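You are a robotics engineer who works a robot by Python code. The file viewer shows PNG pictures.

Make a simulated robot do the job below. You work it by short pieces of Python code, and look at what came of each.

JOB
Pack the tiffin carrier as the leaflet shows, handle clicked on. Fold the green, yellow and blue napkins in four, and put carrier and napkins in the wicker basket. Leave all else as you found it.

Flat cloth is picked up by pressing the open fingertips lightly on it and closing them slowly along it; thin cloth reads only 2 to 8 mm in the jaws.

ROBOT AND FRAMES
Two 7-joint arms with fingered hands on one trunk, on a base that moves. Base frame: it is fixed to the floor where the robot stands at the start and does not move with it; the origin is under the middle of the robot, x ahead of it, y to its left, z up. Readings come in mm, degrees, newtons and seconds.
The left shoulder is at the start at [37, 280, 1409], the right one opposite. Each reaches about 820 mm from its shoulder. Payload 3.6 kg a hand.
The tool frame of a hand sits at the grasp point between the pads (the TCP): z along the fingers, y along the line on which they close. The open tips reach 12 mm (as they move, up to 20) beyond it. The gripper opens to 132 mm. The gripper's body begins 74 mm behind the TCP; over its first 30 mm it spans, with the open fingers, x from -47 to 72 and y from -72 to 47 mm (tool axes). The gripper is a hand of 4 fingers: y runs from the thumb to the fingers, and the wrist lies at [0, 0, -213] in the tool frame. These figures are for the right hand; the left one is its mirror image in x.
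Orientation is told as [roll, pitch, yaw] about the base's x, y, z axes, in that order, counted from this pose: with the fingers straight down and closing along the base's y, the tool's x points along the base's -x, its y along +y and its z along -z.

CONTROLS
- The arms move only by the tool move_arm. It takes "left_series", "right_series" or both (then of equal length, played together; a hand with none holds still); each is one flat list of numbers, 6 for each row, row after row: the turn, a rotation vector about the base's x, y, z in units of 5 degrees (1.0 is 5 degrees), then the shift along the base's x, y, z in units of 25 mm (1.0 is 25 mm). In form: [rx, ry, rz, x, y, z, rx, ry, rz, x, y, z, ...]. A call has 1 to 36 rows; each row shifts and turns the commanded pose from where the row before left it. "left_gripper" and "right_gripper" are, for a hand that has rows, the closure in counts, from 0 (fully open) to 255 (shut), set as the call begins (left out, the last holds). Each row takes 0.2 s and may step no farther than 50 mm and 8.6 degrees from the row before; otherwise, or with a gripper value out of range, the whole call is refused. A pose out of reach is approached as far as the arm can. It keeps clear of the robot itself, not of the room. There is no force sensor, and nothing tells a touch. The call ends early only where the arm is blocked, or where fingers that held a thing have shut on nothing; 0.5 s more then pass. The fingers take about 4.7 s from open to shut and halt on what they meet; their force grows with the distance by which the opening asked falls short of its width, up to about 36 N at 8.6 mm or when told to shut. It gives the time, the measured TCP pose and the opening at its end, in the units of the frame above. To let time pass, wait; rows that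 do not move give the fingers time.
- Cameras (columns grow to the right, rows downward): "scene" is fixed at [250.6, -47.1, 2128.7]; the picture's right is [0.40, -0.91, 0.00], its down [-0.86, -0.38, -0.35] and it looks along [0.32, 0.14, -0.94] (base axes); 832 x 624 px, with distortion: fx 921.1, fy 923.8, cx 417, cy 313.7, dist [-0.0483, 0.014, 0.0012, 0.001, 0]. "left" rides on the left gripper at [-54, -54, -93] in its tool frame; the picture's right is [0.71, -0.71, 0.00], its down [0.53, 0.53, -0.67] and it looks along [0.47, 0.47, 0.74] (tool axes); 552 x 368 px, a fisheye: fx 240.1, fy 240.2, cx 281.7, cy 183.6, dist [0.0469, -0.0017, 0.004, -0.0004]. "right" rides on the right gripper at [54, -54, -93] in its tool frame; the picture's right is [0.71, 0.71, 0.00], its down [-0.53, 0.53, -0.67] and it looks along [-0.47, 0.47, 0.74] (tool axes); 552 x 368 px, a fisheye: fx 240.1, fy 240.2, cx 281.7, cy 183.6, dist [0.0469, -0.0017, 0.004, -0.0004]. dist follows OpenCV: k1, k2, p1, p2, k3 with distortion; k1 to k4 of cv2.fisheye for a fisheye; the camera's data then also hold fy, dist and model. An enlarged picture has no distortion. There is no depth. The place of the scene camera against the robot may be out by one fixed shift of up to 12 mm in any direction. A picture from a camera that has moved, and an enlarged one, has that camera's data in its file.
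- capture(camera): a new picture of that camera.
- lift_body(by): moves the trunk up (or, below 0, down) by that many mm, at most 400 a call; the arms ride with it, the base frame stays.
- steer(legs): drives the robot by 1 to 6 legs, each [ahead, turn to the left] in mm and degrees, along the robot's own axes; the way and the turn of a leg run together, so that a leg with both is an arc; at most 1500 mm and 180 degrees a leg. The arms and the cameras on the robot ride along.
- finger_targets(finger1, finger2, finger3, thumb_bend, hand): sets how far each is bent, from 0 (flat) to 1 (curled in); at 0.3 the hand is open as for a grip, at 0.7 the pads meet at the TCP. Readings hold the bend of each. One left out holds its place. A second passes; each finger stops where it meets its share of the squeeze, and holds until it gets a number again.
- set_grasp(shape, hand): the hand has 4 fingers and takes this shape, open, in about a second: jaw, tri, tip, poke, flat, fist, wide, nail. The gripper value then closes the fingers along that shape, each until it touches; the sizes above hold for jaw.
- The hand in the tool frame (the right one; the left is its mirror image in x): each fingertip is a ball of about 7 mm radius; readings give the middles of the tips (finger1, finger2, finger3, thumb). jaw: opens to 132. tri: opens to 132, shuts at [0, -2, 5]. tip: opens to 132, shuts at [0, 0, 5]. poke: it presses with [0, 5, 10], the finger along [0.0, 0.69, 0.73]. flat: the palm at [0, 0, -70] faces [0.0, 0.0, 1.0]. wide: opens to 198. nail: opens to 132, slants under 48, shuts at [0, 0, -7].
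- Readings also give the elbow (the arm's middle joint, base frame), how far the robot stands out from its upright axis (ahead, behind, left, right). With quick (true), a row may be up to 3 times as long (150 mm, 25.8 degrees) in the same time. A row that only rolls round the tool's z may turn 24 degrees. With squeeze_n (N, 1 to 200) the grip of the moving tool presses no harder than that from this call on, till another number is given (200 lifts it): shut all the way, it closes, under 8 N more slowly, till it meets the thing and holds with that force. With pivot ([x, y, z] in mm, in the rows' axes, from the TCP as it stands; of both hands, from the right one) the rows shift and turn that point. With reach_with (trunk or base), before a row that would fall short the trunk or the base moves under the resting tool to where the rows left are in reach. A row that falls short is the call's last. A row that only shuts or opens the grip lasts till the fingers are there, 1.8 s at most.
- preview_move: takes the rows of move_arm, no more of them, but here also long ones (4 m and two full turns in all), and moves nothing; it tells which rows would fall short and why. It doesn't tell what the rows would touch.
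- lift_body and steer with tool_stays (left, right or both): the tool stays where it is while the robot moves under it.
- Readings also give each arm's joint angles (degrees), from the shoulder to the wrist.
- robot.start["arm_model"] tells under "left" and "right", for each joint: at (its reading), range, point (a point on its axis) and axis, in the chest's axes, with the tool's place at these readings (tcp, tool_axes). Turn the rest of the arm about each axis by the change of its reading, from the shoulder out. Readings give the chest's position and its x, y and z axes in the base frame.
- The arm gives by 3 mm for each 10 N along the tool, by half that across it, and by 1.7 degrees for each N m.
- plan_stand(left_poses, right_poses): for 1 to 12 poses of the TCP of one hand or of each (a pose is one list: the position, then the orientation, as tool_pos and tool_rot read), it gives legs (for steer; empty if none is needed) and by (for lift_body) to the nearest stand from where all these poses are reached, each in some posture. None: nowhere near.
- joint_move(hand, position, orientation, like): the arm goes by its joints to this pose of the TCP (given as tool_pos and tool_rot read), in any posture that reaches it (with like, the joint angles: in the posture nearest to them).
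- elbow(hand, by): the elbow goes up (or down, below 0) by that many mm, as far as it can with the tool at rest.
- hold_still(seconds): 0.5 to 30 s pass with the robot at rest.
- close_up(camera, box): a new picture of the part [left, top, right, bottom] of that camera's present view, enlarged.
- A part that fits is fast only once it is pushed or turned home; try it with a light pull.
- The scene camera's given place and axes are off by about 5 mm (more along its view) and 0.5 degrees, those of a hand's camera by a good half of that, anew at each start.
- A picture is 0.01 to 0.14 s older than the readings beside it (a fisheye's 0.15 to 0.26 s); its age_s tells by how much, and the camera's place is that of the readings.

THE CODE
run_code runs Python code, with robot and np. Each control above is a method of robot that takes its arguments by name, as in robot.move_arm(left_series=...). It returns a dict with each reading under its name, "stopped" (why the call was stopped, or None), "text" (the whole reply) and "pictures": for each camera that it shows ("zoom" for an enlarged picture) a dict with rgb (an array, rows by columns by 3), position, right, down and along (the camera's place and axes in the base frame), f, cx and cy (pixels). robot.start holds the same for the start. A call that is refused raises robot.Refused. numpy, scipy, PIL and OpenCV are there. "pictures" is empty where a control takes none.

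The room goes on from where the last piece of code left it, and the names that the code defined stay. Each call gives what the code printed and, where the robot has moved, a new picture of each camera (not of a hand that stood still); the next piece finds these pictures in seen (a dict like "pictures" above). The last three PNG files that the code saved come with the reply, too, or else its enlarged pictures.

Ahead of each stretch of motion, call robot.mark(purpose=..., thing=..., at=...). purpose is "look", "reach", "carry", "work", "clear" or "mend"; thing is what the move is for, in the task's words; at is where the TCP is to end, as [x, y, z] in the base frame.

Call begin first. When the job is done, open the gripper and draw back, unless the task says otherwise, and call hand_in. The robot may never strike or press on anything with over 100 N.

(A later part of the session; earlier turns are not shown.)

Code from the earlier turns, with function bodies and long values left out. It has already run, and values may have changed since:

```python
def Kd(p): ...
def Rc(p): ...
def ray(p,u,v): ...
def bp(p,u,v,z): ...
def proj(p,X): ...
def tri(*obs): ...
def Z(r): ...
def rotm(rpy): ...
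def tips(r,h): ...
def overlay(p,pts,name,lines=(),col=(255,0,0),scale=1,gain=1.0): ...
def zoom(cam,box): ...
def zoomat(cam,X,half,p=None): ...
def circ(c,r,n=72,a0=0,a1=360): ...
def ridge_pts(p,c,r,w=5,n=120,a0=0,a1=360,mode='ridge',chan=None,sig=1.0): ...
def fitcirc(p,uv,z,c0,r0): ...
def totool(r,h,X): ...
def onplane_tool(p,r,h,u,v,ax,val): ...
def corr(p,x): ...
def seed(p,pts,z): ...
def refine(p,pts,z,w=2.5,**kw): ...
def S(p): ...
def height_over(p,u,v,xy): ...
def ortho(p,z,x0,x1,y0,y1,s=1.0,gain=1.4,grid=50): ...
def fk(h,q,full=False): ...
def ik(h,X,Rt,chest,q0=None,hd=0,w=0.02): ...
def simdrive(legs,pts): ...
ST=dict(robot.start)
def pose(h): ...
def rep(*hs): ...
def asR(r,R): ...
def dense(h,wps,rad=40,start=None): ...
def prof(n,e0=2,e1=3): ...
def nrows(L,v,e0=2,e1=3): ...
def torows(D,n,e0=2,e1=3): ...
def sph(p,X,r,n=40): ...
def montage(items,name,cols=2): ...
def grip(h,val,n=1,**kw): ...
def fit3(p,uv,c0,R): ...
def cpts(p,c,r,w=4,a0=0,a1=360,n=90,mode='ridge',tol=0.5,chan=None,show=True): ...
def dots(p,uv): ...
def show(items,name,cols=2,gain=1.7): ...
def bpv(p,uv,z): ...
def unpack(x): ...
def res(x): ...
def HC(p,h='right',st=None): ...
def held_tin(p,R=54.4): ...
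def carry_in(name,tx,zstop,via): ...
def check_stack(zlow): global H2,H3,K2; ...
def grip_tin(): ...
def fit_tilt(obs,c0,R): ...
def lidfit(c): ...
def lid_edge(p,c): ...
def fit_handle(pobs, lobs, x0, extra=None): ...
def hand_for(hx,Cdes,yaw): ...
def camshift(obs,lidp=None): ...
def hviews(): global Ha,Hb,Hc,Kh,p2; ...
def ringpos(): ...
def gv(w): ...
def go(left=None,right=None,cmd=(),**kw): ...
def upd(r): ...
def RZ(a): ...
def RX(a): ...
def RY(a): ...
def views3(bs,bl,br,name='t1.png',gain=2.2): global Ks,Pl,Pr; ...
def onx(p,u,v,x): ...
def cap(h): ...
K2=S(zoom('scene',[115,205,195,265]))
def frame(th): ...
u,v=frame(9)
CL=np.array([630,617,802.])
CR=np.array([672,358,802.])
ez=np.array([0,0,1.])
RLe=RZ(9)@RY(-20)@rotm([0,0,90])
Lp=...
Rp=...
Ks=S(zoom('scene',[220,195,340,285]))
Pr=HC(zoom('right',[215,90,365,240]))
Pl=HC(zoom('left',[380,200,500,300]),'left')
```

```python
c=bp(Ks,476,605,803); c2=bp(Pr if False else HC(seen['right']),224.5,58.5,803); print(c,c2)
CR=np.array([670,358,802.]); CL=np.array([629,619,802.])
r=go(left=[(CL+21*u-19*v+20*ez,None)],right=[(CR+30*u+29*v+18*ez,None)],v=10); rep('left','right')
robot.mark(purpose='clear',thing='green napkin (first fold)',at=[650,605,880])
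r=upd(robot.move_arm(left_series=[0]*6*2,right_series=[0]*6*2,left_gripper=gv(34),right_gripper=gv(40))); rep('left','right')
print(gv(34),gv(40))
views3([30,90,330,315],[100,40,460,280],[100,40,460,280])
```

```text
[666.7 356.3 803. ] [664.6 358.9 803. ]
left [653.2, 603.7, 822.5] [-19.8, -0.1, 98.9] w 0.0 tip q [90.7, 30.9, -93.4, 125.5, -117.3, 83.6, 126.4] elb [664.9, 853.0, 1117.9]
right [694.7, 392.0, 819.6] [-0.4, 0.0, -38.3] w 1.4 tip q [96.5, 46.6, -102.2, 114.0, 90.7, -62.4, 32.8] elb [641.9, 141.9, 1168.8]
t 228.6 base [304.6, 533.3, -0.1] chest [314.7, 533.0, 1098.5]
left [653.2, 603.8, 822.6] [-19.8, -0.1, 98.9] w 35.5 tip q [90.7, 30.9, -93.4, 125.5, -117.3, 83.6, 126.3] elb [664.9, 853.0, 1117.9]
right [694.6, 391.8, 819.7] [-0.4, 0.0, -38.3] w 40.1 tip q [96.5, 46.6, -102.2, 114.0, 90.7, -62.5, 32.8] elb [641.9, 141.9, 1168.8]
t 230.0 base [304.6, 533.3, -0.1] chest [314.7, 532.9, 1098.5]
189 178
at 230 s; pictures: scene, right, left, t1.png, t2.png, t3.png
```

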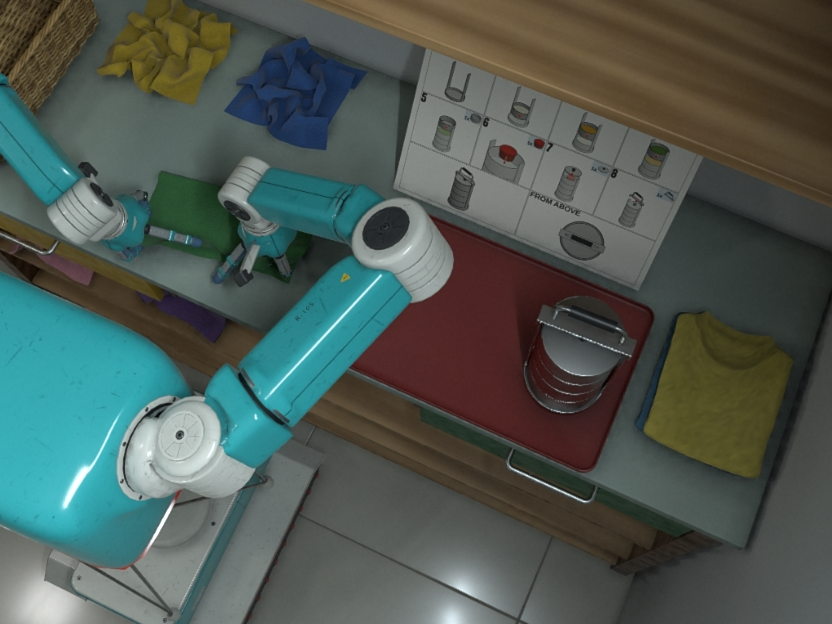

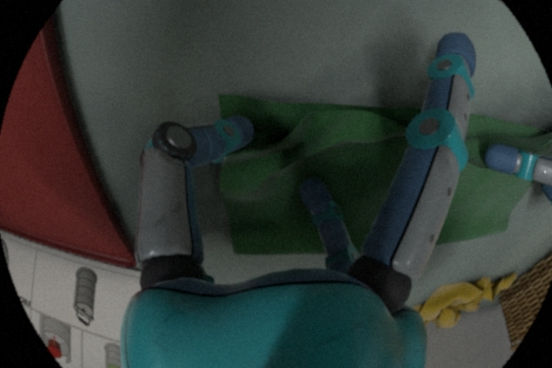

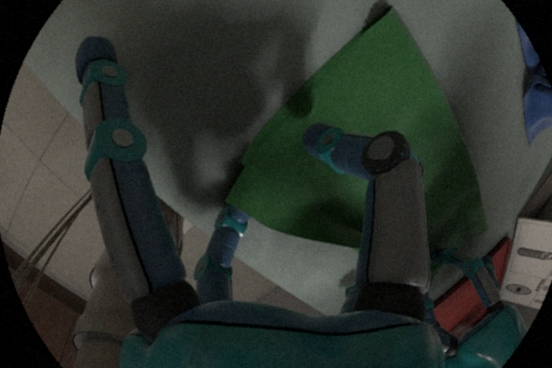

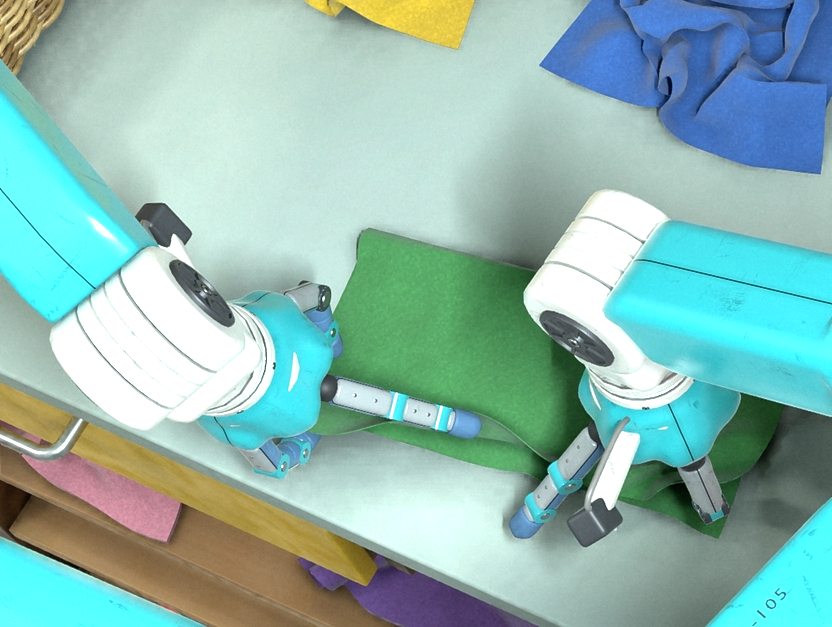

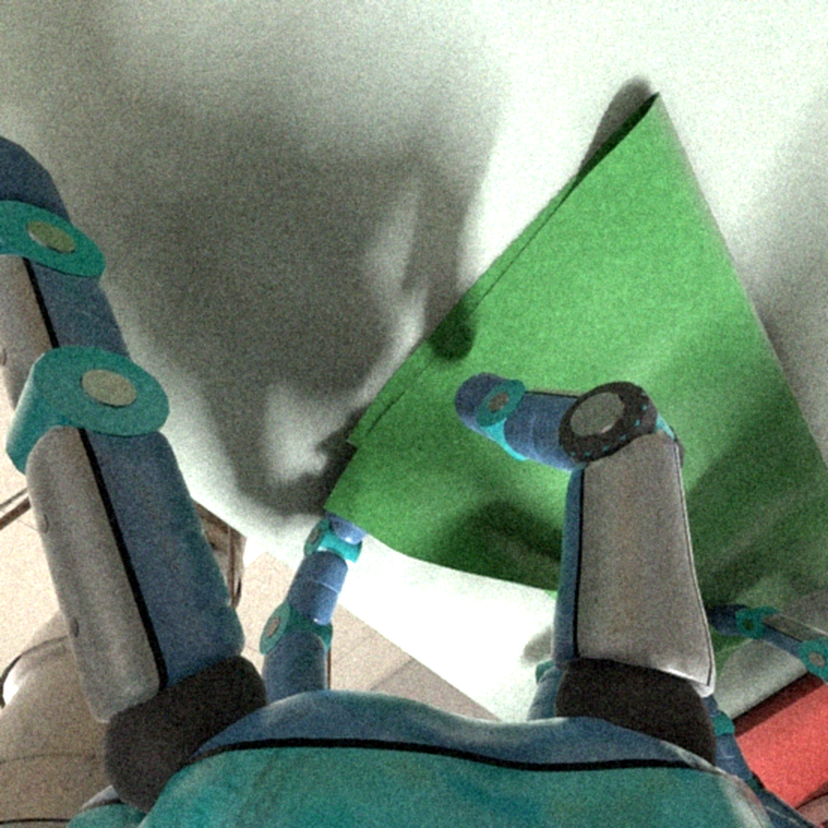

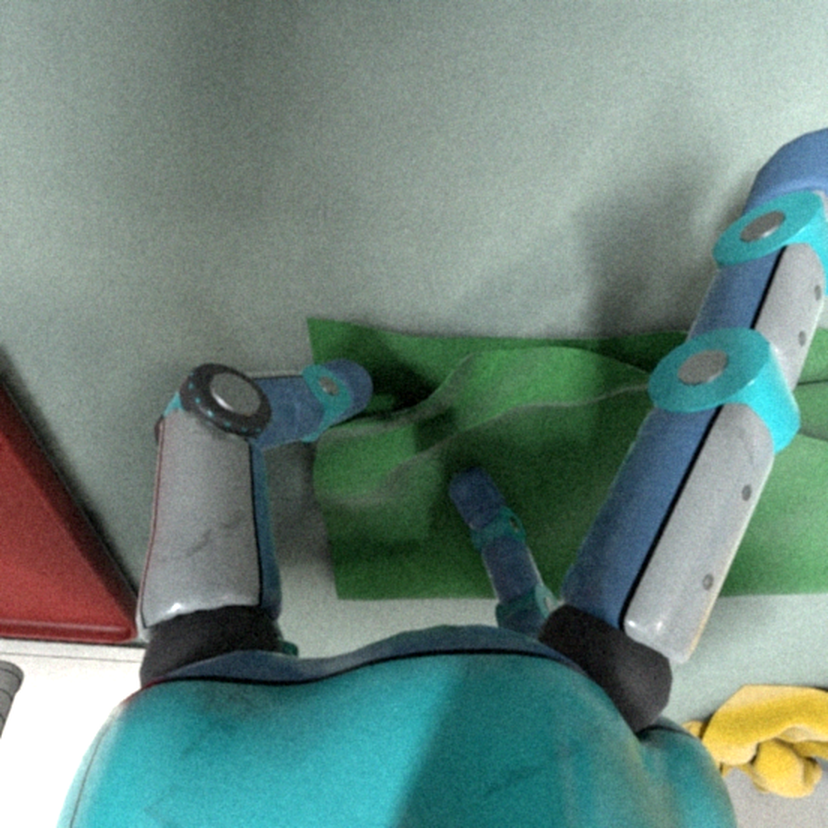

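```python
robot.mark(purpose='clear',thing='green napkin (first fold)',at=[640,660,900])
r=go(left=[((632,601,826),None),((622,610,870),None),((650,700,910),[0,0,60])],right=[((694,391,850),None),((700,375,890),None)],v=22,rad=20); rep('left','right')
views3([60,130,340,340],[100,40,460,280],[130,40,460,280])
```

```text
left [650.1, 699.6, 909.8] [-0.2, 0.2, 60.1] w 35.0 tip q [93.1, 58.9, -82.7, 128.6, -84.5, 78.3, 58.0] elb [609.0, 982.1, 1178.9]
right [700.5, 375.0, 889.7] [-0.4, 0.0, -38.2] w 40.1 tip q [102.0, 53.8, -97.4, 116.4, 99.3, -68.5, 27.3] elb [621.0, 117.9, 1207.0]
t 233.6 base [304.6, 533.3, -0.1] chest [314.4, 532.9, 1099.6]
at 234 s; pictures: scene, right, left, t1.png, t2.png, t3.png
```

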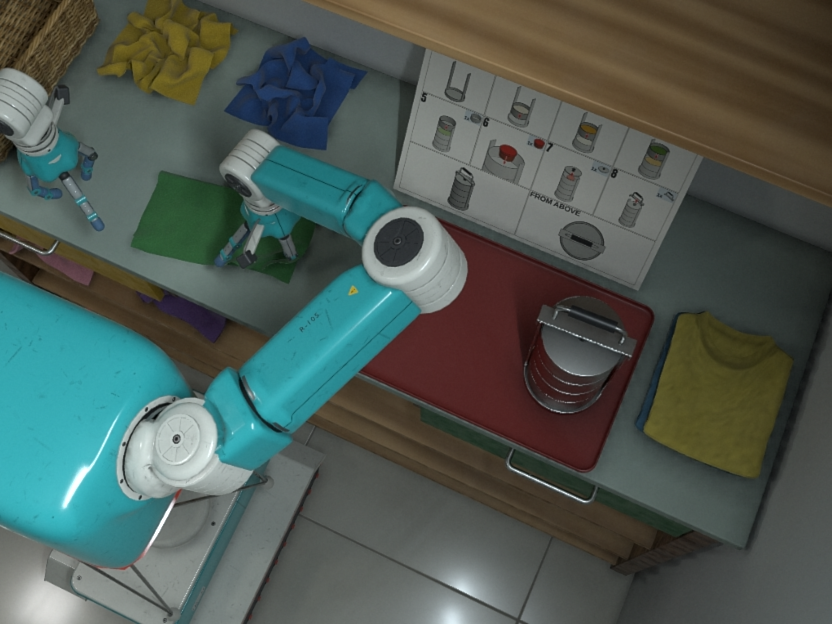

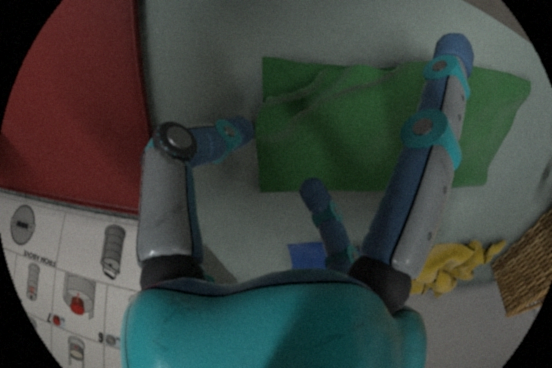

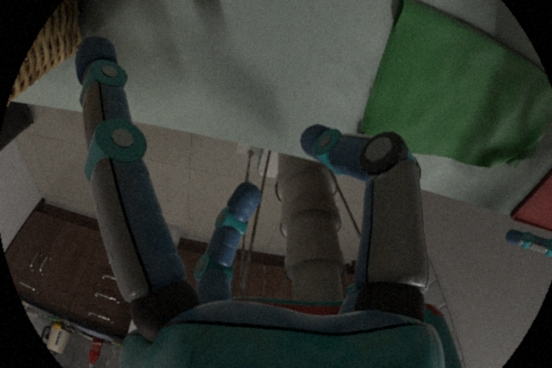

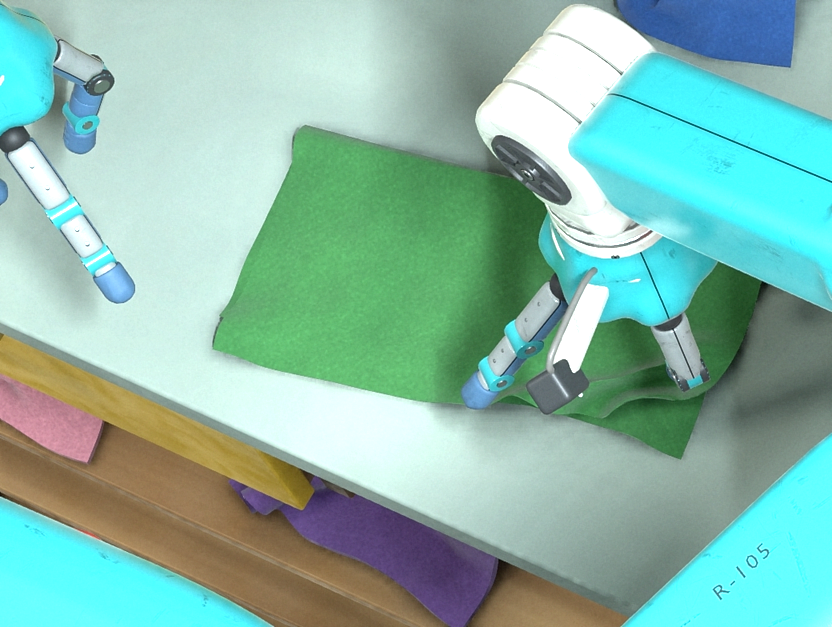

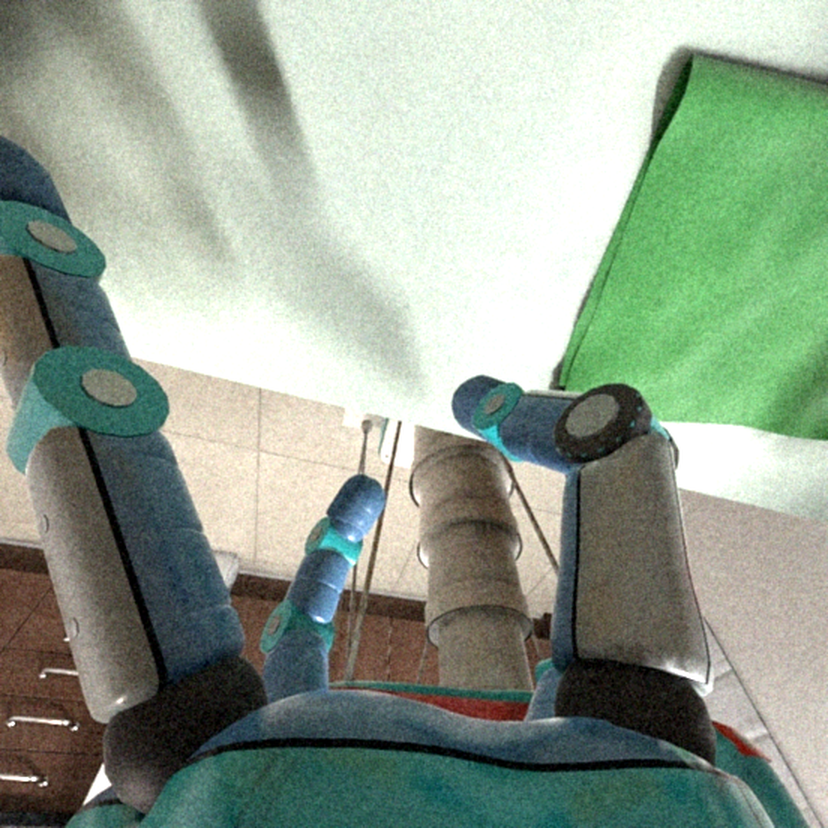

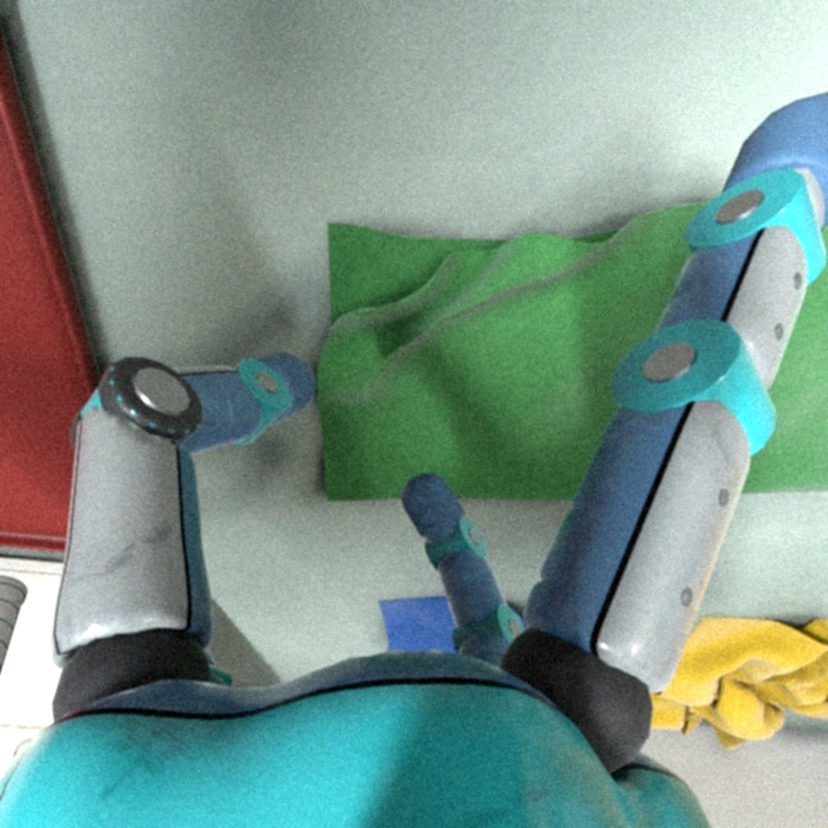

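```python
Ks=S(zoom('scene',[240,225,320,290])); overlay(Ks,[],'t1.png',gain=3.2)
Pr=HC(zoom('right',[245,45,365,165])); overlay(Pr,[],'t2.png',gain=3,scale=1.5)
Pl=HC(zoom('left',[470,100,552,200]),'left'); overlay(Pl,[],'t3.png',gain=3.5,scale=1.5)
```

```text
at 234 s; pictures: t1.png, t2.png, t3.png
```

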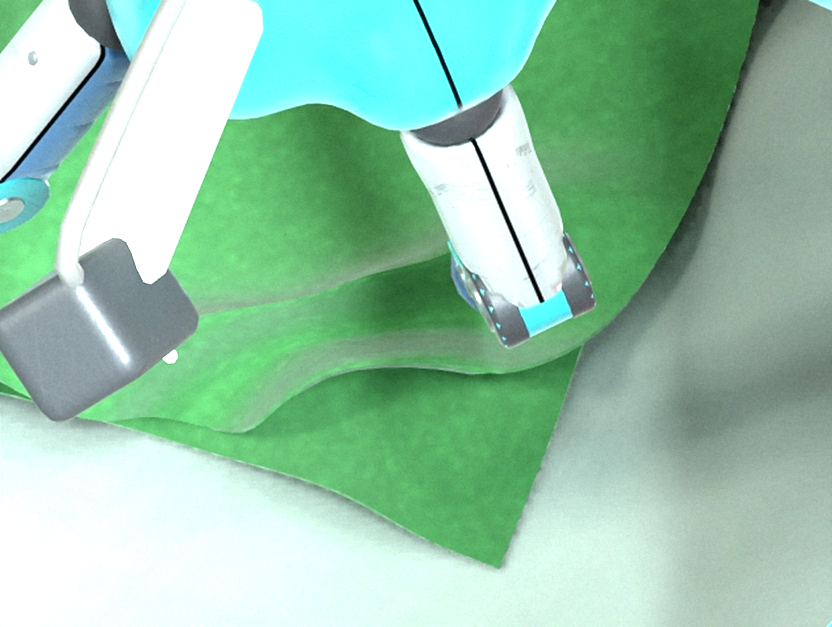

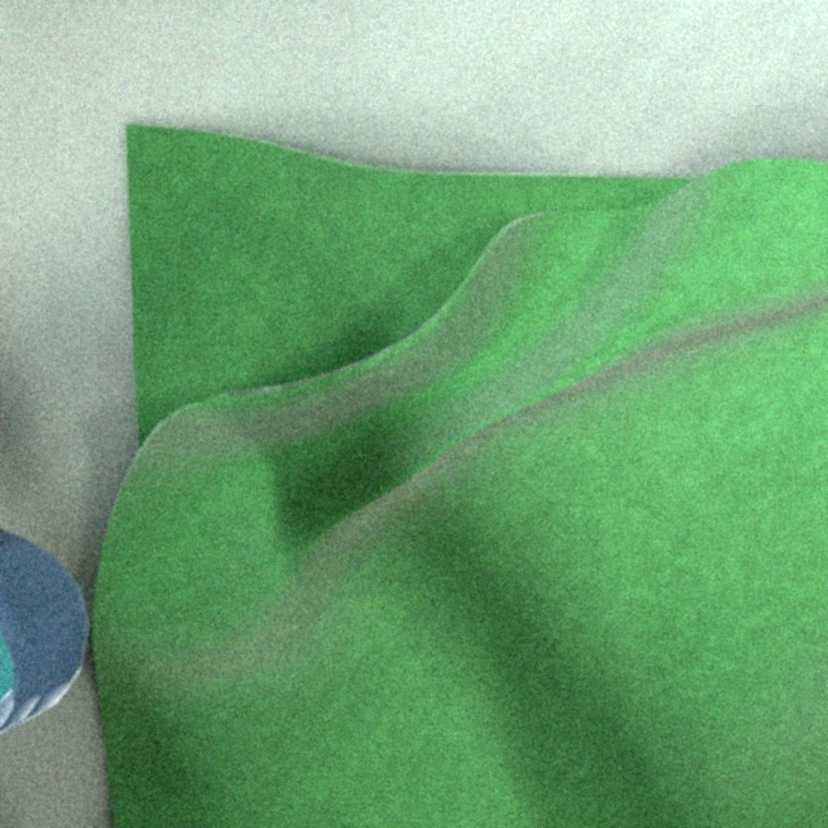

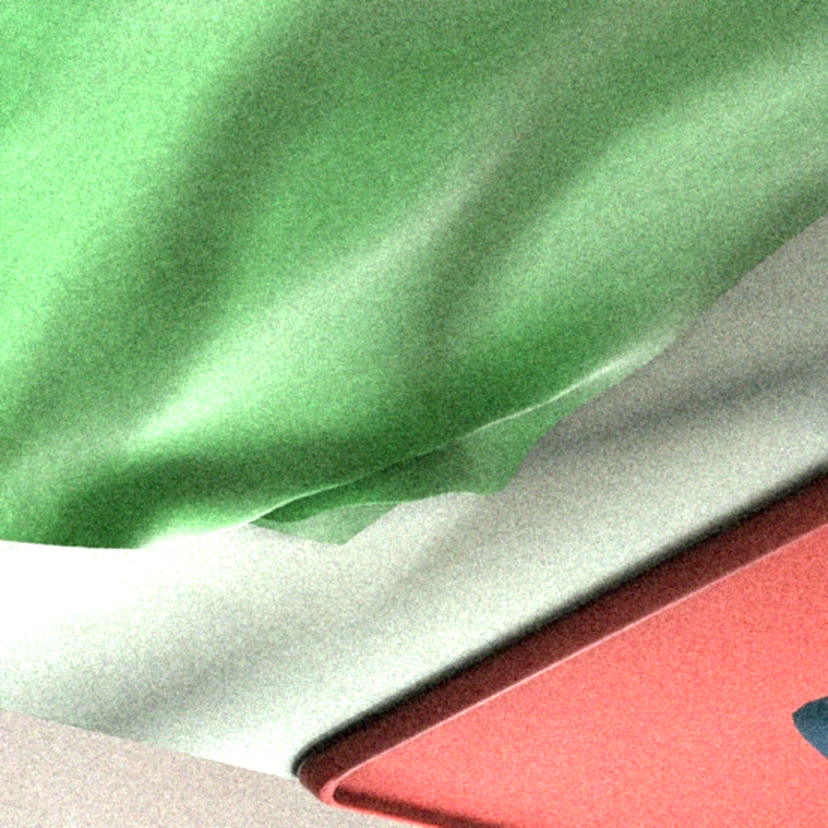

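```python
s=1.5
for a in [(495,493),(345,543),(550,425),(660,345),(400,505),(255,522),(150,547)]:
    print(a,[np.round(bp(Pl,a[0]/s,a[1]/s,z)).tolist() for z in (803,815,830)])
for a in [(140,450),(185,405),(300,380),(400,345),(510,225),(545,212),(128,125),(95,600)]:
    print('R',a,[np.round(bp(Pr,a[0]/s,a[1]/s,z)).tolist() for z in (803,815,830)])
for a in [(650,280),(600,335),(520,372),(370,368),(245,432),(502,568)]:
    print('S',a,[np.round(bp(Ks,a[0],a[1],z)).tolist() for z in (803,815,830)])
def epi(p,u,v,zs=(802,810,820,830,840)): return [bp(p,u,v,z) for z in zs]
pts=epi(Pl,495/s,493/s)
overlay(Pr,pts,'t2.png',gain=3,scale=1.5); overlay(Ks,pts,'t1.png',gain=3.2)
```

```text
(495, 493) [[691.0, 330.0, 803.0], [693.0, 354.0, 815.0], [695.0, 383.0, 830.0]]
(345, 543) [[668.0, 351.0, 803.0], [671.0, 373.0, 815.0], [675.0, 401.0, 830.0]]
(550, 425) [[710.0, 343.0, 803.0], [710.0, 366.0, 815.0], [711.0, 394.0, 830.0]]
(660, 345) [[732.0, 345.0, 803.0], [731.0, 368.0, 815.0], [731.0, 396.0, 830.0]]
(400, 505) [[681.0, 351.0, 803.0], [684.0, 374.0, 815.0], [687.0, 401.0, 830.0]]
(255, 522) [[666.0, 385.0, 803.0], [670.0, 405.0, 815.0], [674.0, 430.0, 830.0]]
(150, 547) [[652.0, 405.0, 803.0], [656.0, 424.0, 815.0], [661.0, 448.0, 830.0]]
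R (140, 450) [[701.0, 360.0, 803.0], [696.0, 360.0, 815.0], [689.0, 361.0, 830.0]]
R (185, 405) [[694.0, 365.0, 803.0], [690.0, 365.0, 815.0], [684.0, 365.0, 830.0]]
R (300, 380) [[689.0, 379.0, 803.0], [685.0, 378.0, 815.0], [680.0, 377.0, 830.0]]
R (400, 345) [[684.0, 391.0, 803.0], [680.0, 389.0, 815.0], [675.0, 387.0, 830.0]]
R (510, 225) [[668.0, 401.0, 803.0], [665.0, 399.0, 815.0], [662.0, 396.0, 830.0]]
R (545, 212) [[666.0, 405.0, 803.0], [664.0, 403.0, 815.0], [660.0, 399.0, 830.0]]
R (128, 125) [[663.0, 356.0, 803.0], [661.0, 356.0, 815.0], [657.0, 357.0, 830.0]]
R (95, 600) [[724.0, 355.0, 803.0], [717.0, 355.0, 815.0], [709.0, 356.0, 830.0]]
S (650, 280) [[719.0, 355.0, 803.0], [715.0, 352.0, 815.0], [710.0, 347.0, 830.0]]
S (600, 335) [[707.0, 358.0, 803.0], [703.0, 355.0, 815.0], [698.0, 350.0, 830.0]]
S (520, 372) [[696.0, 367.0, 803.0], [692.0, 364.0, 815.0], [687.0, 359.0, 830.0]]
S (370, 368) [[687.0, 390.0, 803.0], [683.0, 386.0, 815.0], [678.0, 381.0, 830.0]]
S (245, 432) [[669.0, 403.0, 803.0], [665.0, 399.0, 815.0], [660.0, 394.0, 830.0]]
S (502, 568) [[664.0, 355.0, 803.0], [661.0, 351.0, 815.0], [656.0, 346.0, 830.0]]
at 234 s; pictures: t2.png, t1.png
```

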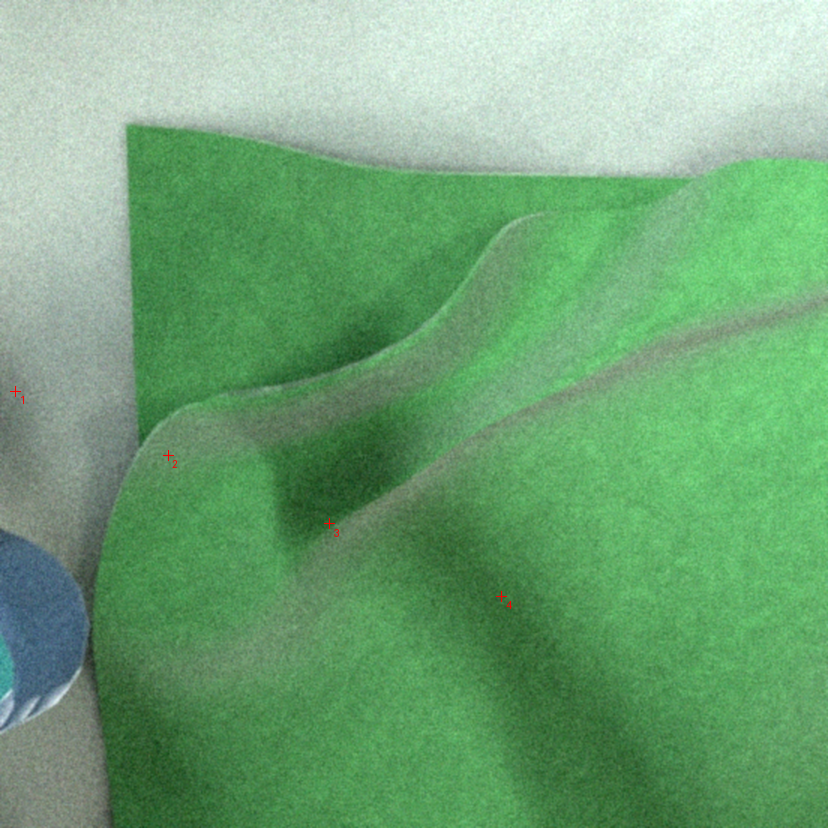

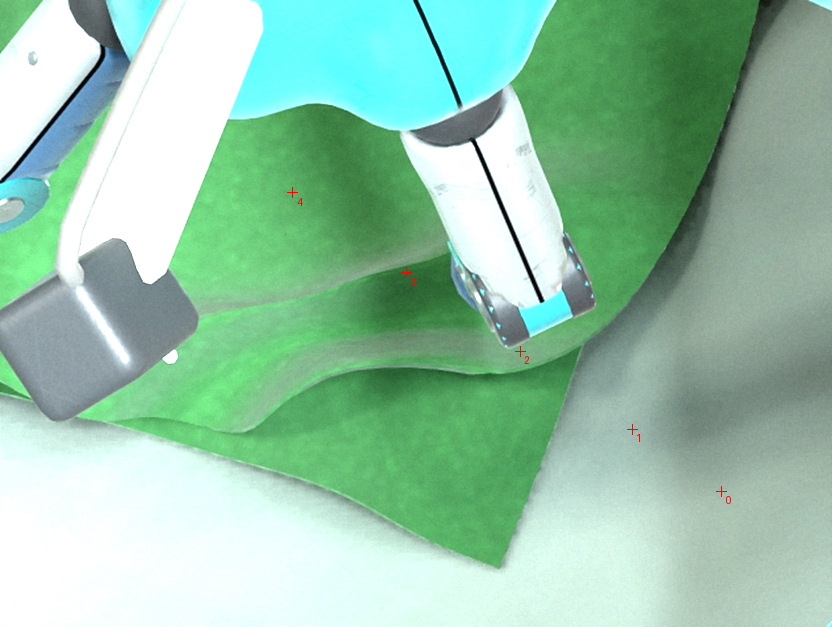

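```python
print(np.round([totool(ST,'right',t) for t in tips(ST,'right')],1))
Pr=cap('right'); Pl=cap('left'); Ks=S(zoom('scene',[100,140,340,320]))
ortho(Pr,803,600,840,320,680,2.3,gain=2.4).save('t1.png')
ortho(Ks,803,600,840,320,680,2.3,gain=2.2).save('t2.png')
ortho(Pl,803,600,840,320,680,2.3,gain=2.8).save('t3.png')
```

```text
[[ 96.   -0.8  -8.8]
 [  0.4  27.4   4.7]
 [-96.1   0.2  -9.5]
 [  0.6 -26.2   4.3]]
at 234 s; pictures: t1.png, t2.png, t3.png
```

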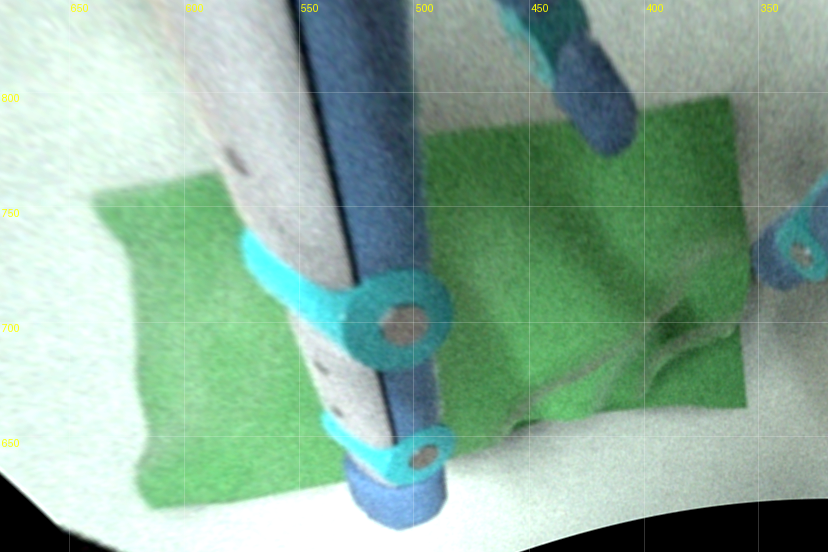

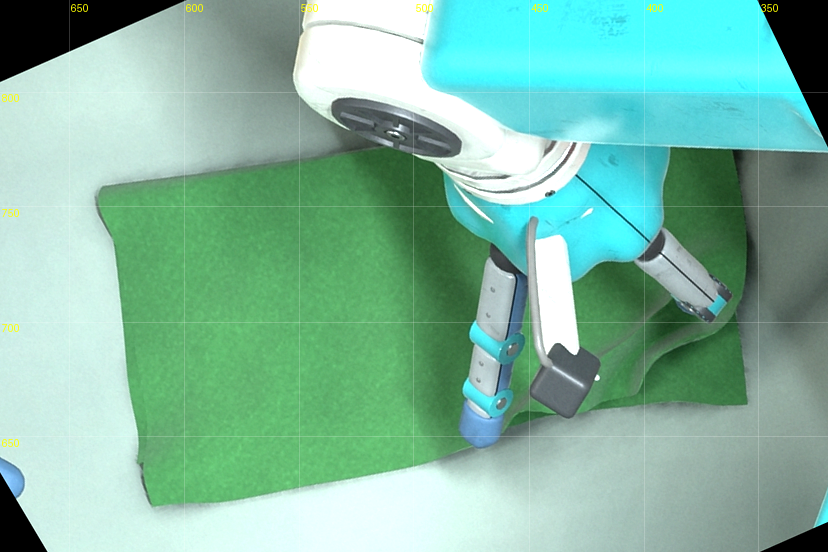

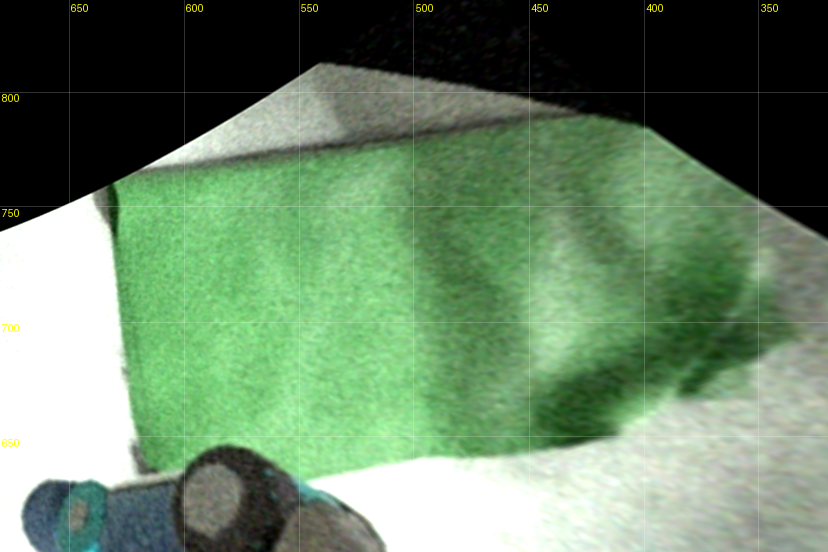

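```python
robot.mark(purpose='reach',thing='green napkin (second fold)',at=[734,391,812])
r=go(right=[((730,389,860),[0,0,0]),((734,391,828),[0,0,8])],v=20,rad=20,rg=gv(40)); rep('right')
Pr=HC(zoom('right',[150,40,430,280])); T=tips(ST,'right')
overlay(Pr,[np.r_[t[:2],804] for t in T],'t3.png',gain=2.6,scale=1.5); print(np.round(T))
```

```text
right [734.9, 391.5, 827.5] [0.1, 0.0, 8.3] w 40.1 tip q [94.2, 46.2, -98.0, 105.6, 93.4, -65.7, -22.0] elb [642.9, 142.0, 1157.9]
t 237.0 base [304.6, 533.3, -0.1] chest [314.5, 533.1, 1099.1]
[[640. 377. 836.]
 [731. 419. 823.]
 [830. 406. 837.]
 [738. 365. 823.]]
at 237 s; pictures: scene, right, t3.png
```

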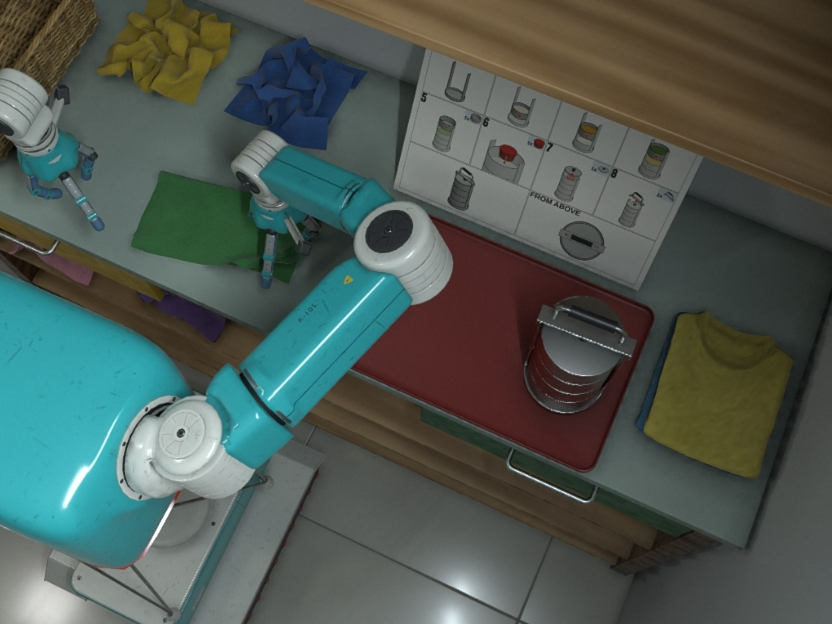

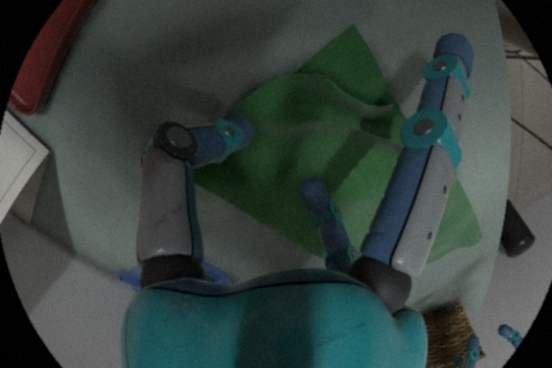

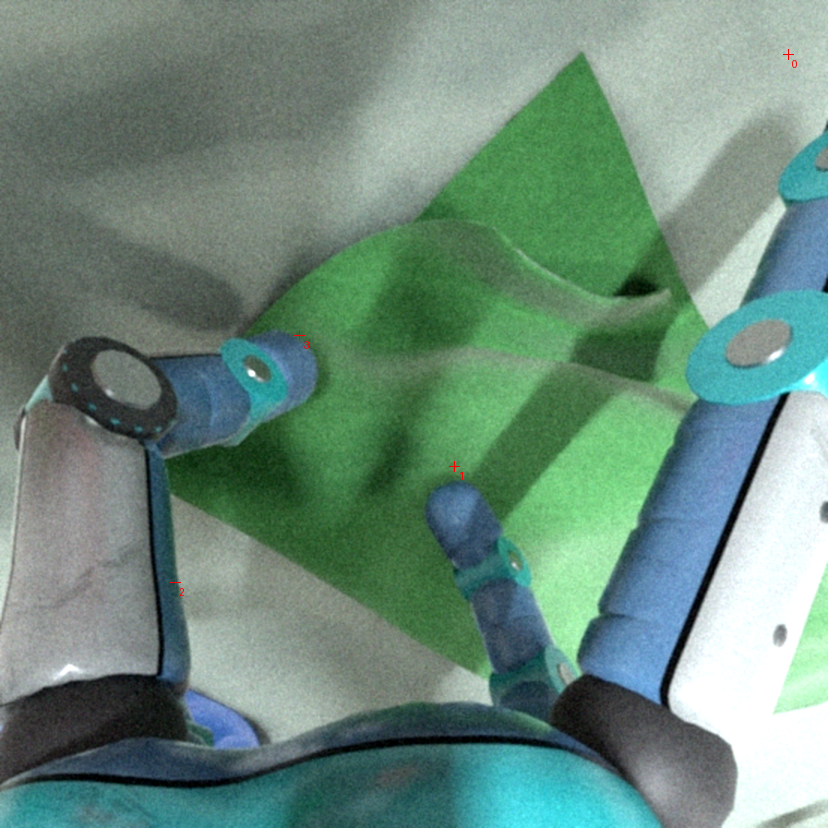

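```python
r=go(right=[((734,393,812),[0,0,8])],v=8); rep('right')
robot.mark(purpose='work',thing='green napkin (second fold)',at=[705,590,822])
r=grip('right',255,squeeze_n=25); rep('right')
r=go(right=[((733,398,830),None),((729,425,858),None)],v=10,rad=10,cmd=('right',),squeeze_n=25); rep('right')
views3([100,140,340,320],[380,0,552,200],[130,40,460,280])
```

```text
right [733.5, 392.8, 814.0] [0.2, 0.0, 7.7] w 40.3 tip q [92.8, 45.2, -98.6, 105.0, 91.8, -64.8, -20.9] elb [645.1, 144.0, 1150.1]
t 237.8 base [304.6, 533.3, -0.1] chest [314.0, 533.1, 1099.2]
right [733.7, 393.1, 813.7] [0.2, 0.0, 7.7] w 3.8 tip q [92.8, 45.1, -98.6, 105.0, 91.7, -64.8, -20.8] elb [645.9, 144.1, 1148.9]
t 240.3 base [304.6, 533.3, -0.1] chest [314.2, 533.1, 1099.1]
right [728.2, 424.9, 858.8] [0.1, 0.1, 7.8] w 3.6 tip q [98.0, 42.7, -95.7, 105.1, 97.0, -68.5, -18.5] elb [649.1, 165.0, 1174.9]
t 242.5 base [304.6, 533.3, -0.1] chest [314.4, 533.0, 1099.7]
at 243 s; pictures: scene, right, t1.png, t2.png, t3.png
```

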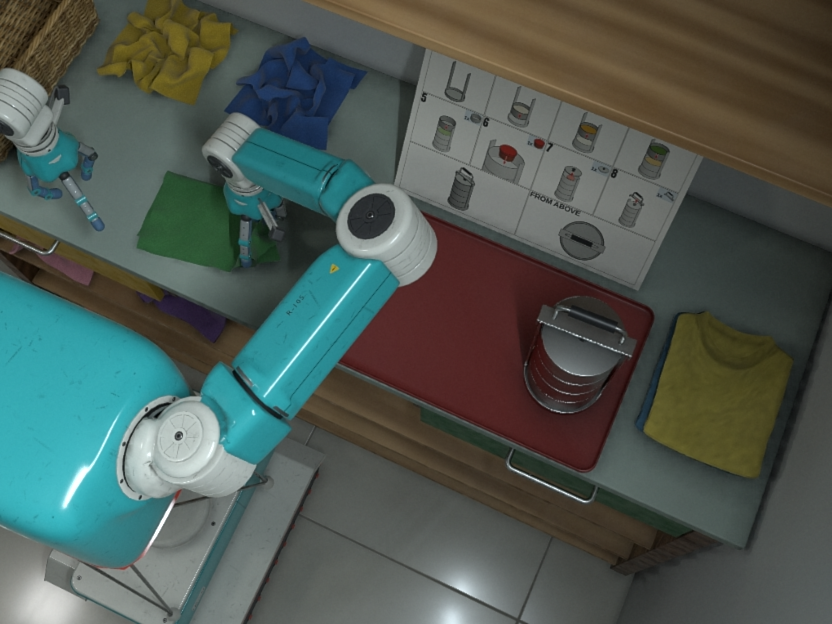

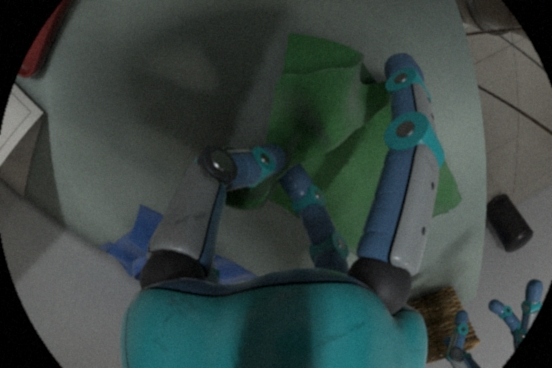

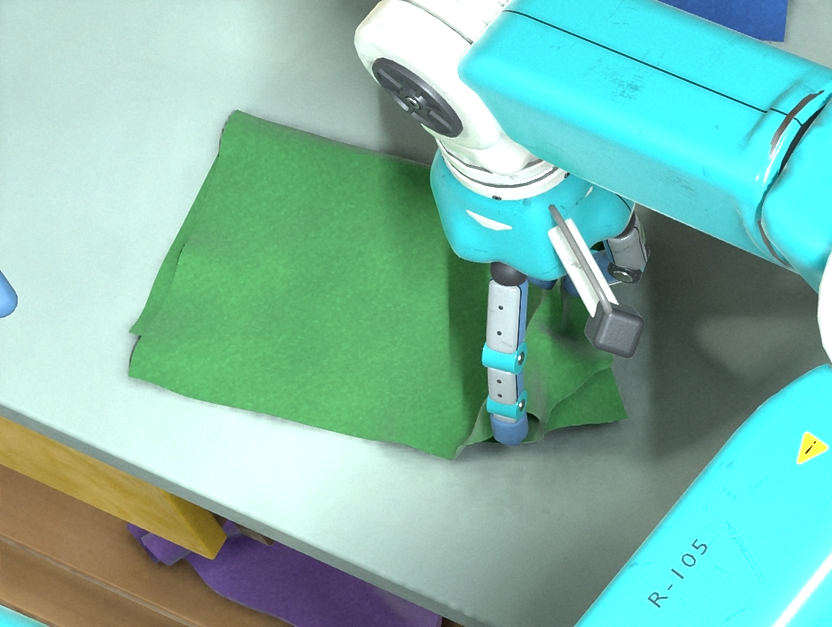

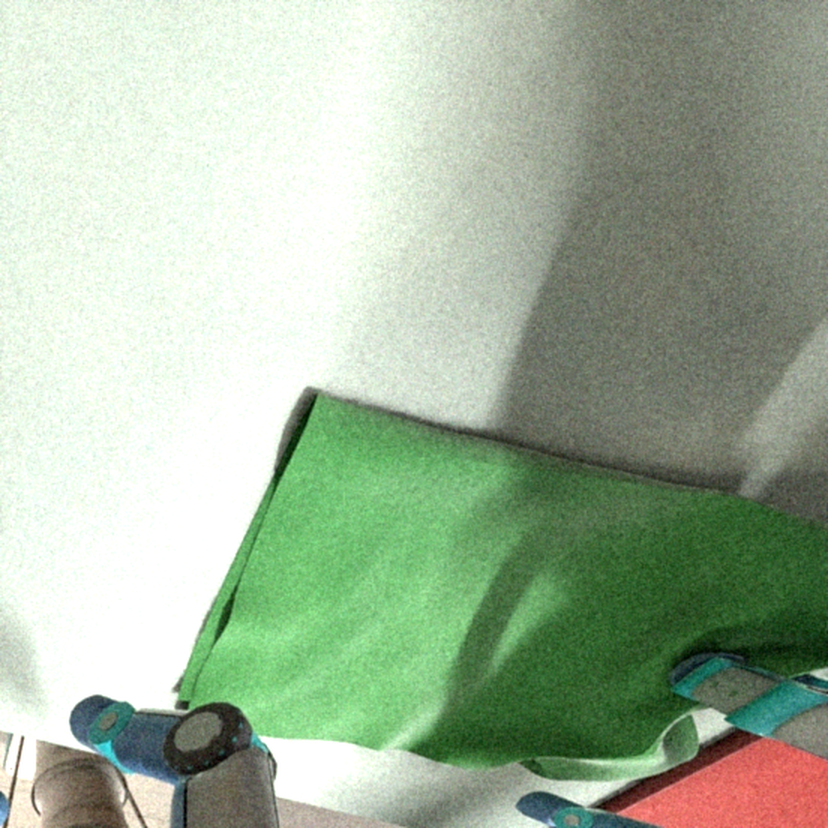

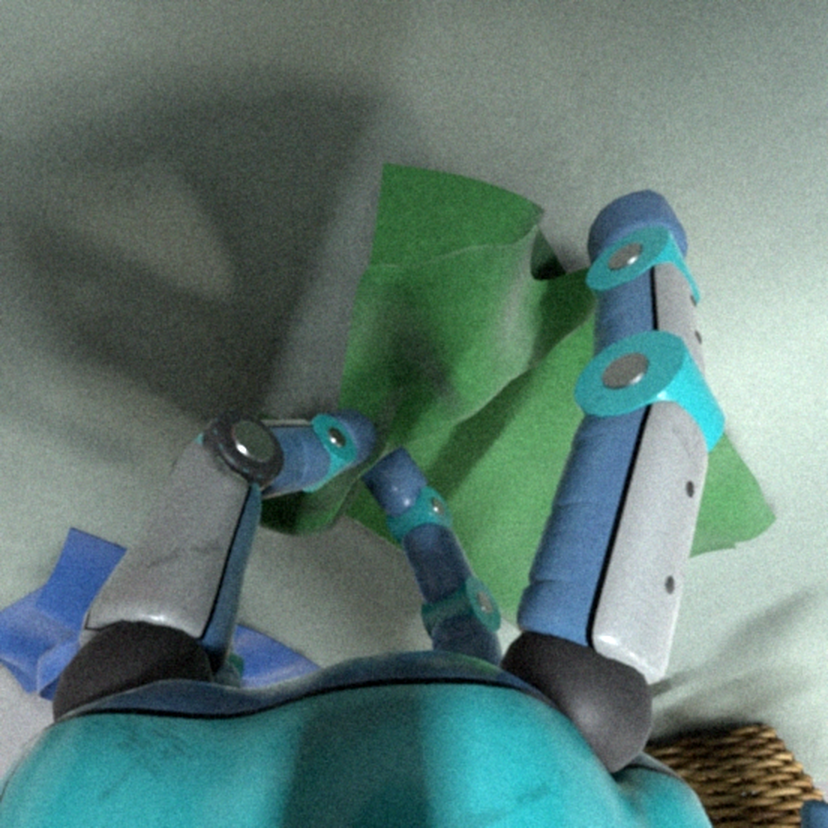

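```python
for uv in [(130,330),(129,375),(235,110),(222,150),(182,243),(450,460),(430,163)]: print(uv,np.round(bp(Ks,*uv,804)))
r=go(right=[((723,465,890),None),((718,497,900),None)],v=12,rad=20,squeeze_n=25); rep('right')
views3([100,140,340,320],[380,60,552,240],[130,20,460,280])
```

```text
(130, 330) [642. 614. 804.]
(129, 375) [622. 603. 804.]
(235, 110) [762. 627. 804.]
(222, 150) [741. 622. 804.]
(182, 243) [691. 615. 804.]
(450, 460) [644. 449. 804.]
(430, 163) [774. 529. 804.]
right [718.3, 497.0, 899.4] [0.1, 0.2, 7.8] w 3.6 tip q [104.0, 33.1, -91.7, 98.9, 103.1, -72.6, -14.5] elb [656.8, 225.0, 1194.0]
t 244.8 base [304.6, 533.3, -0.1] chest [314.8, 532.9, 1097.9]
at 245 s; pictures: scene, right, t1.png, t2.png, t3.png
```

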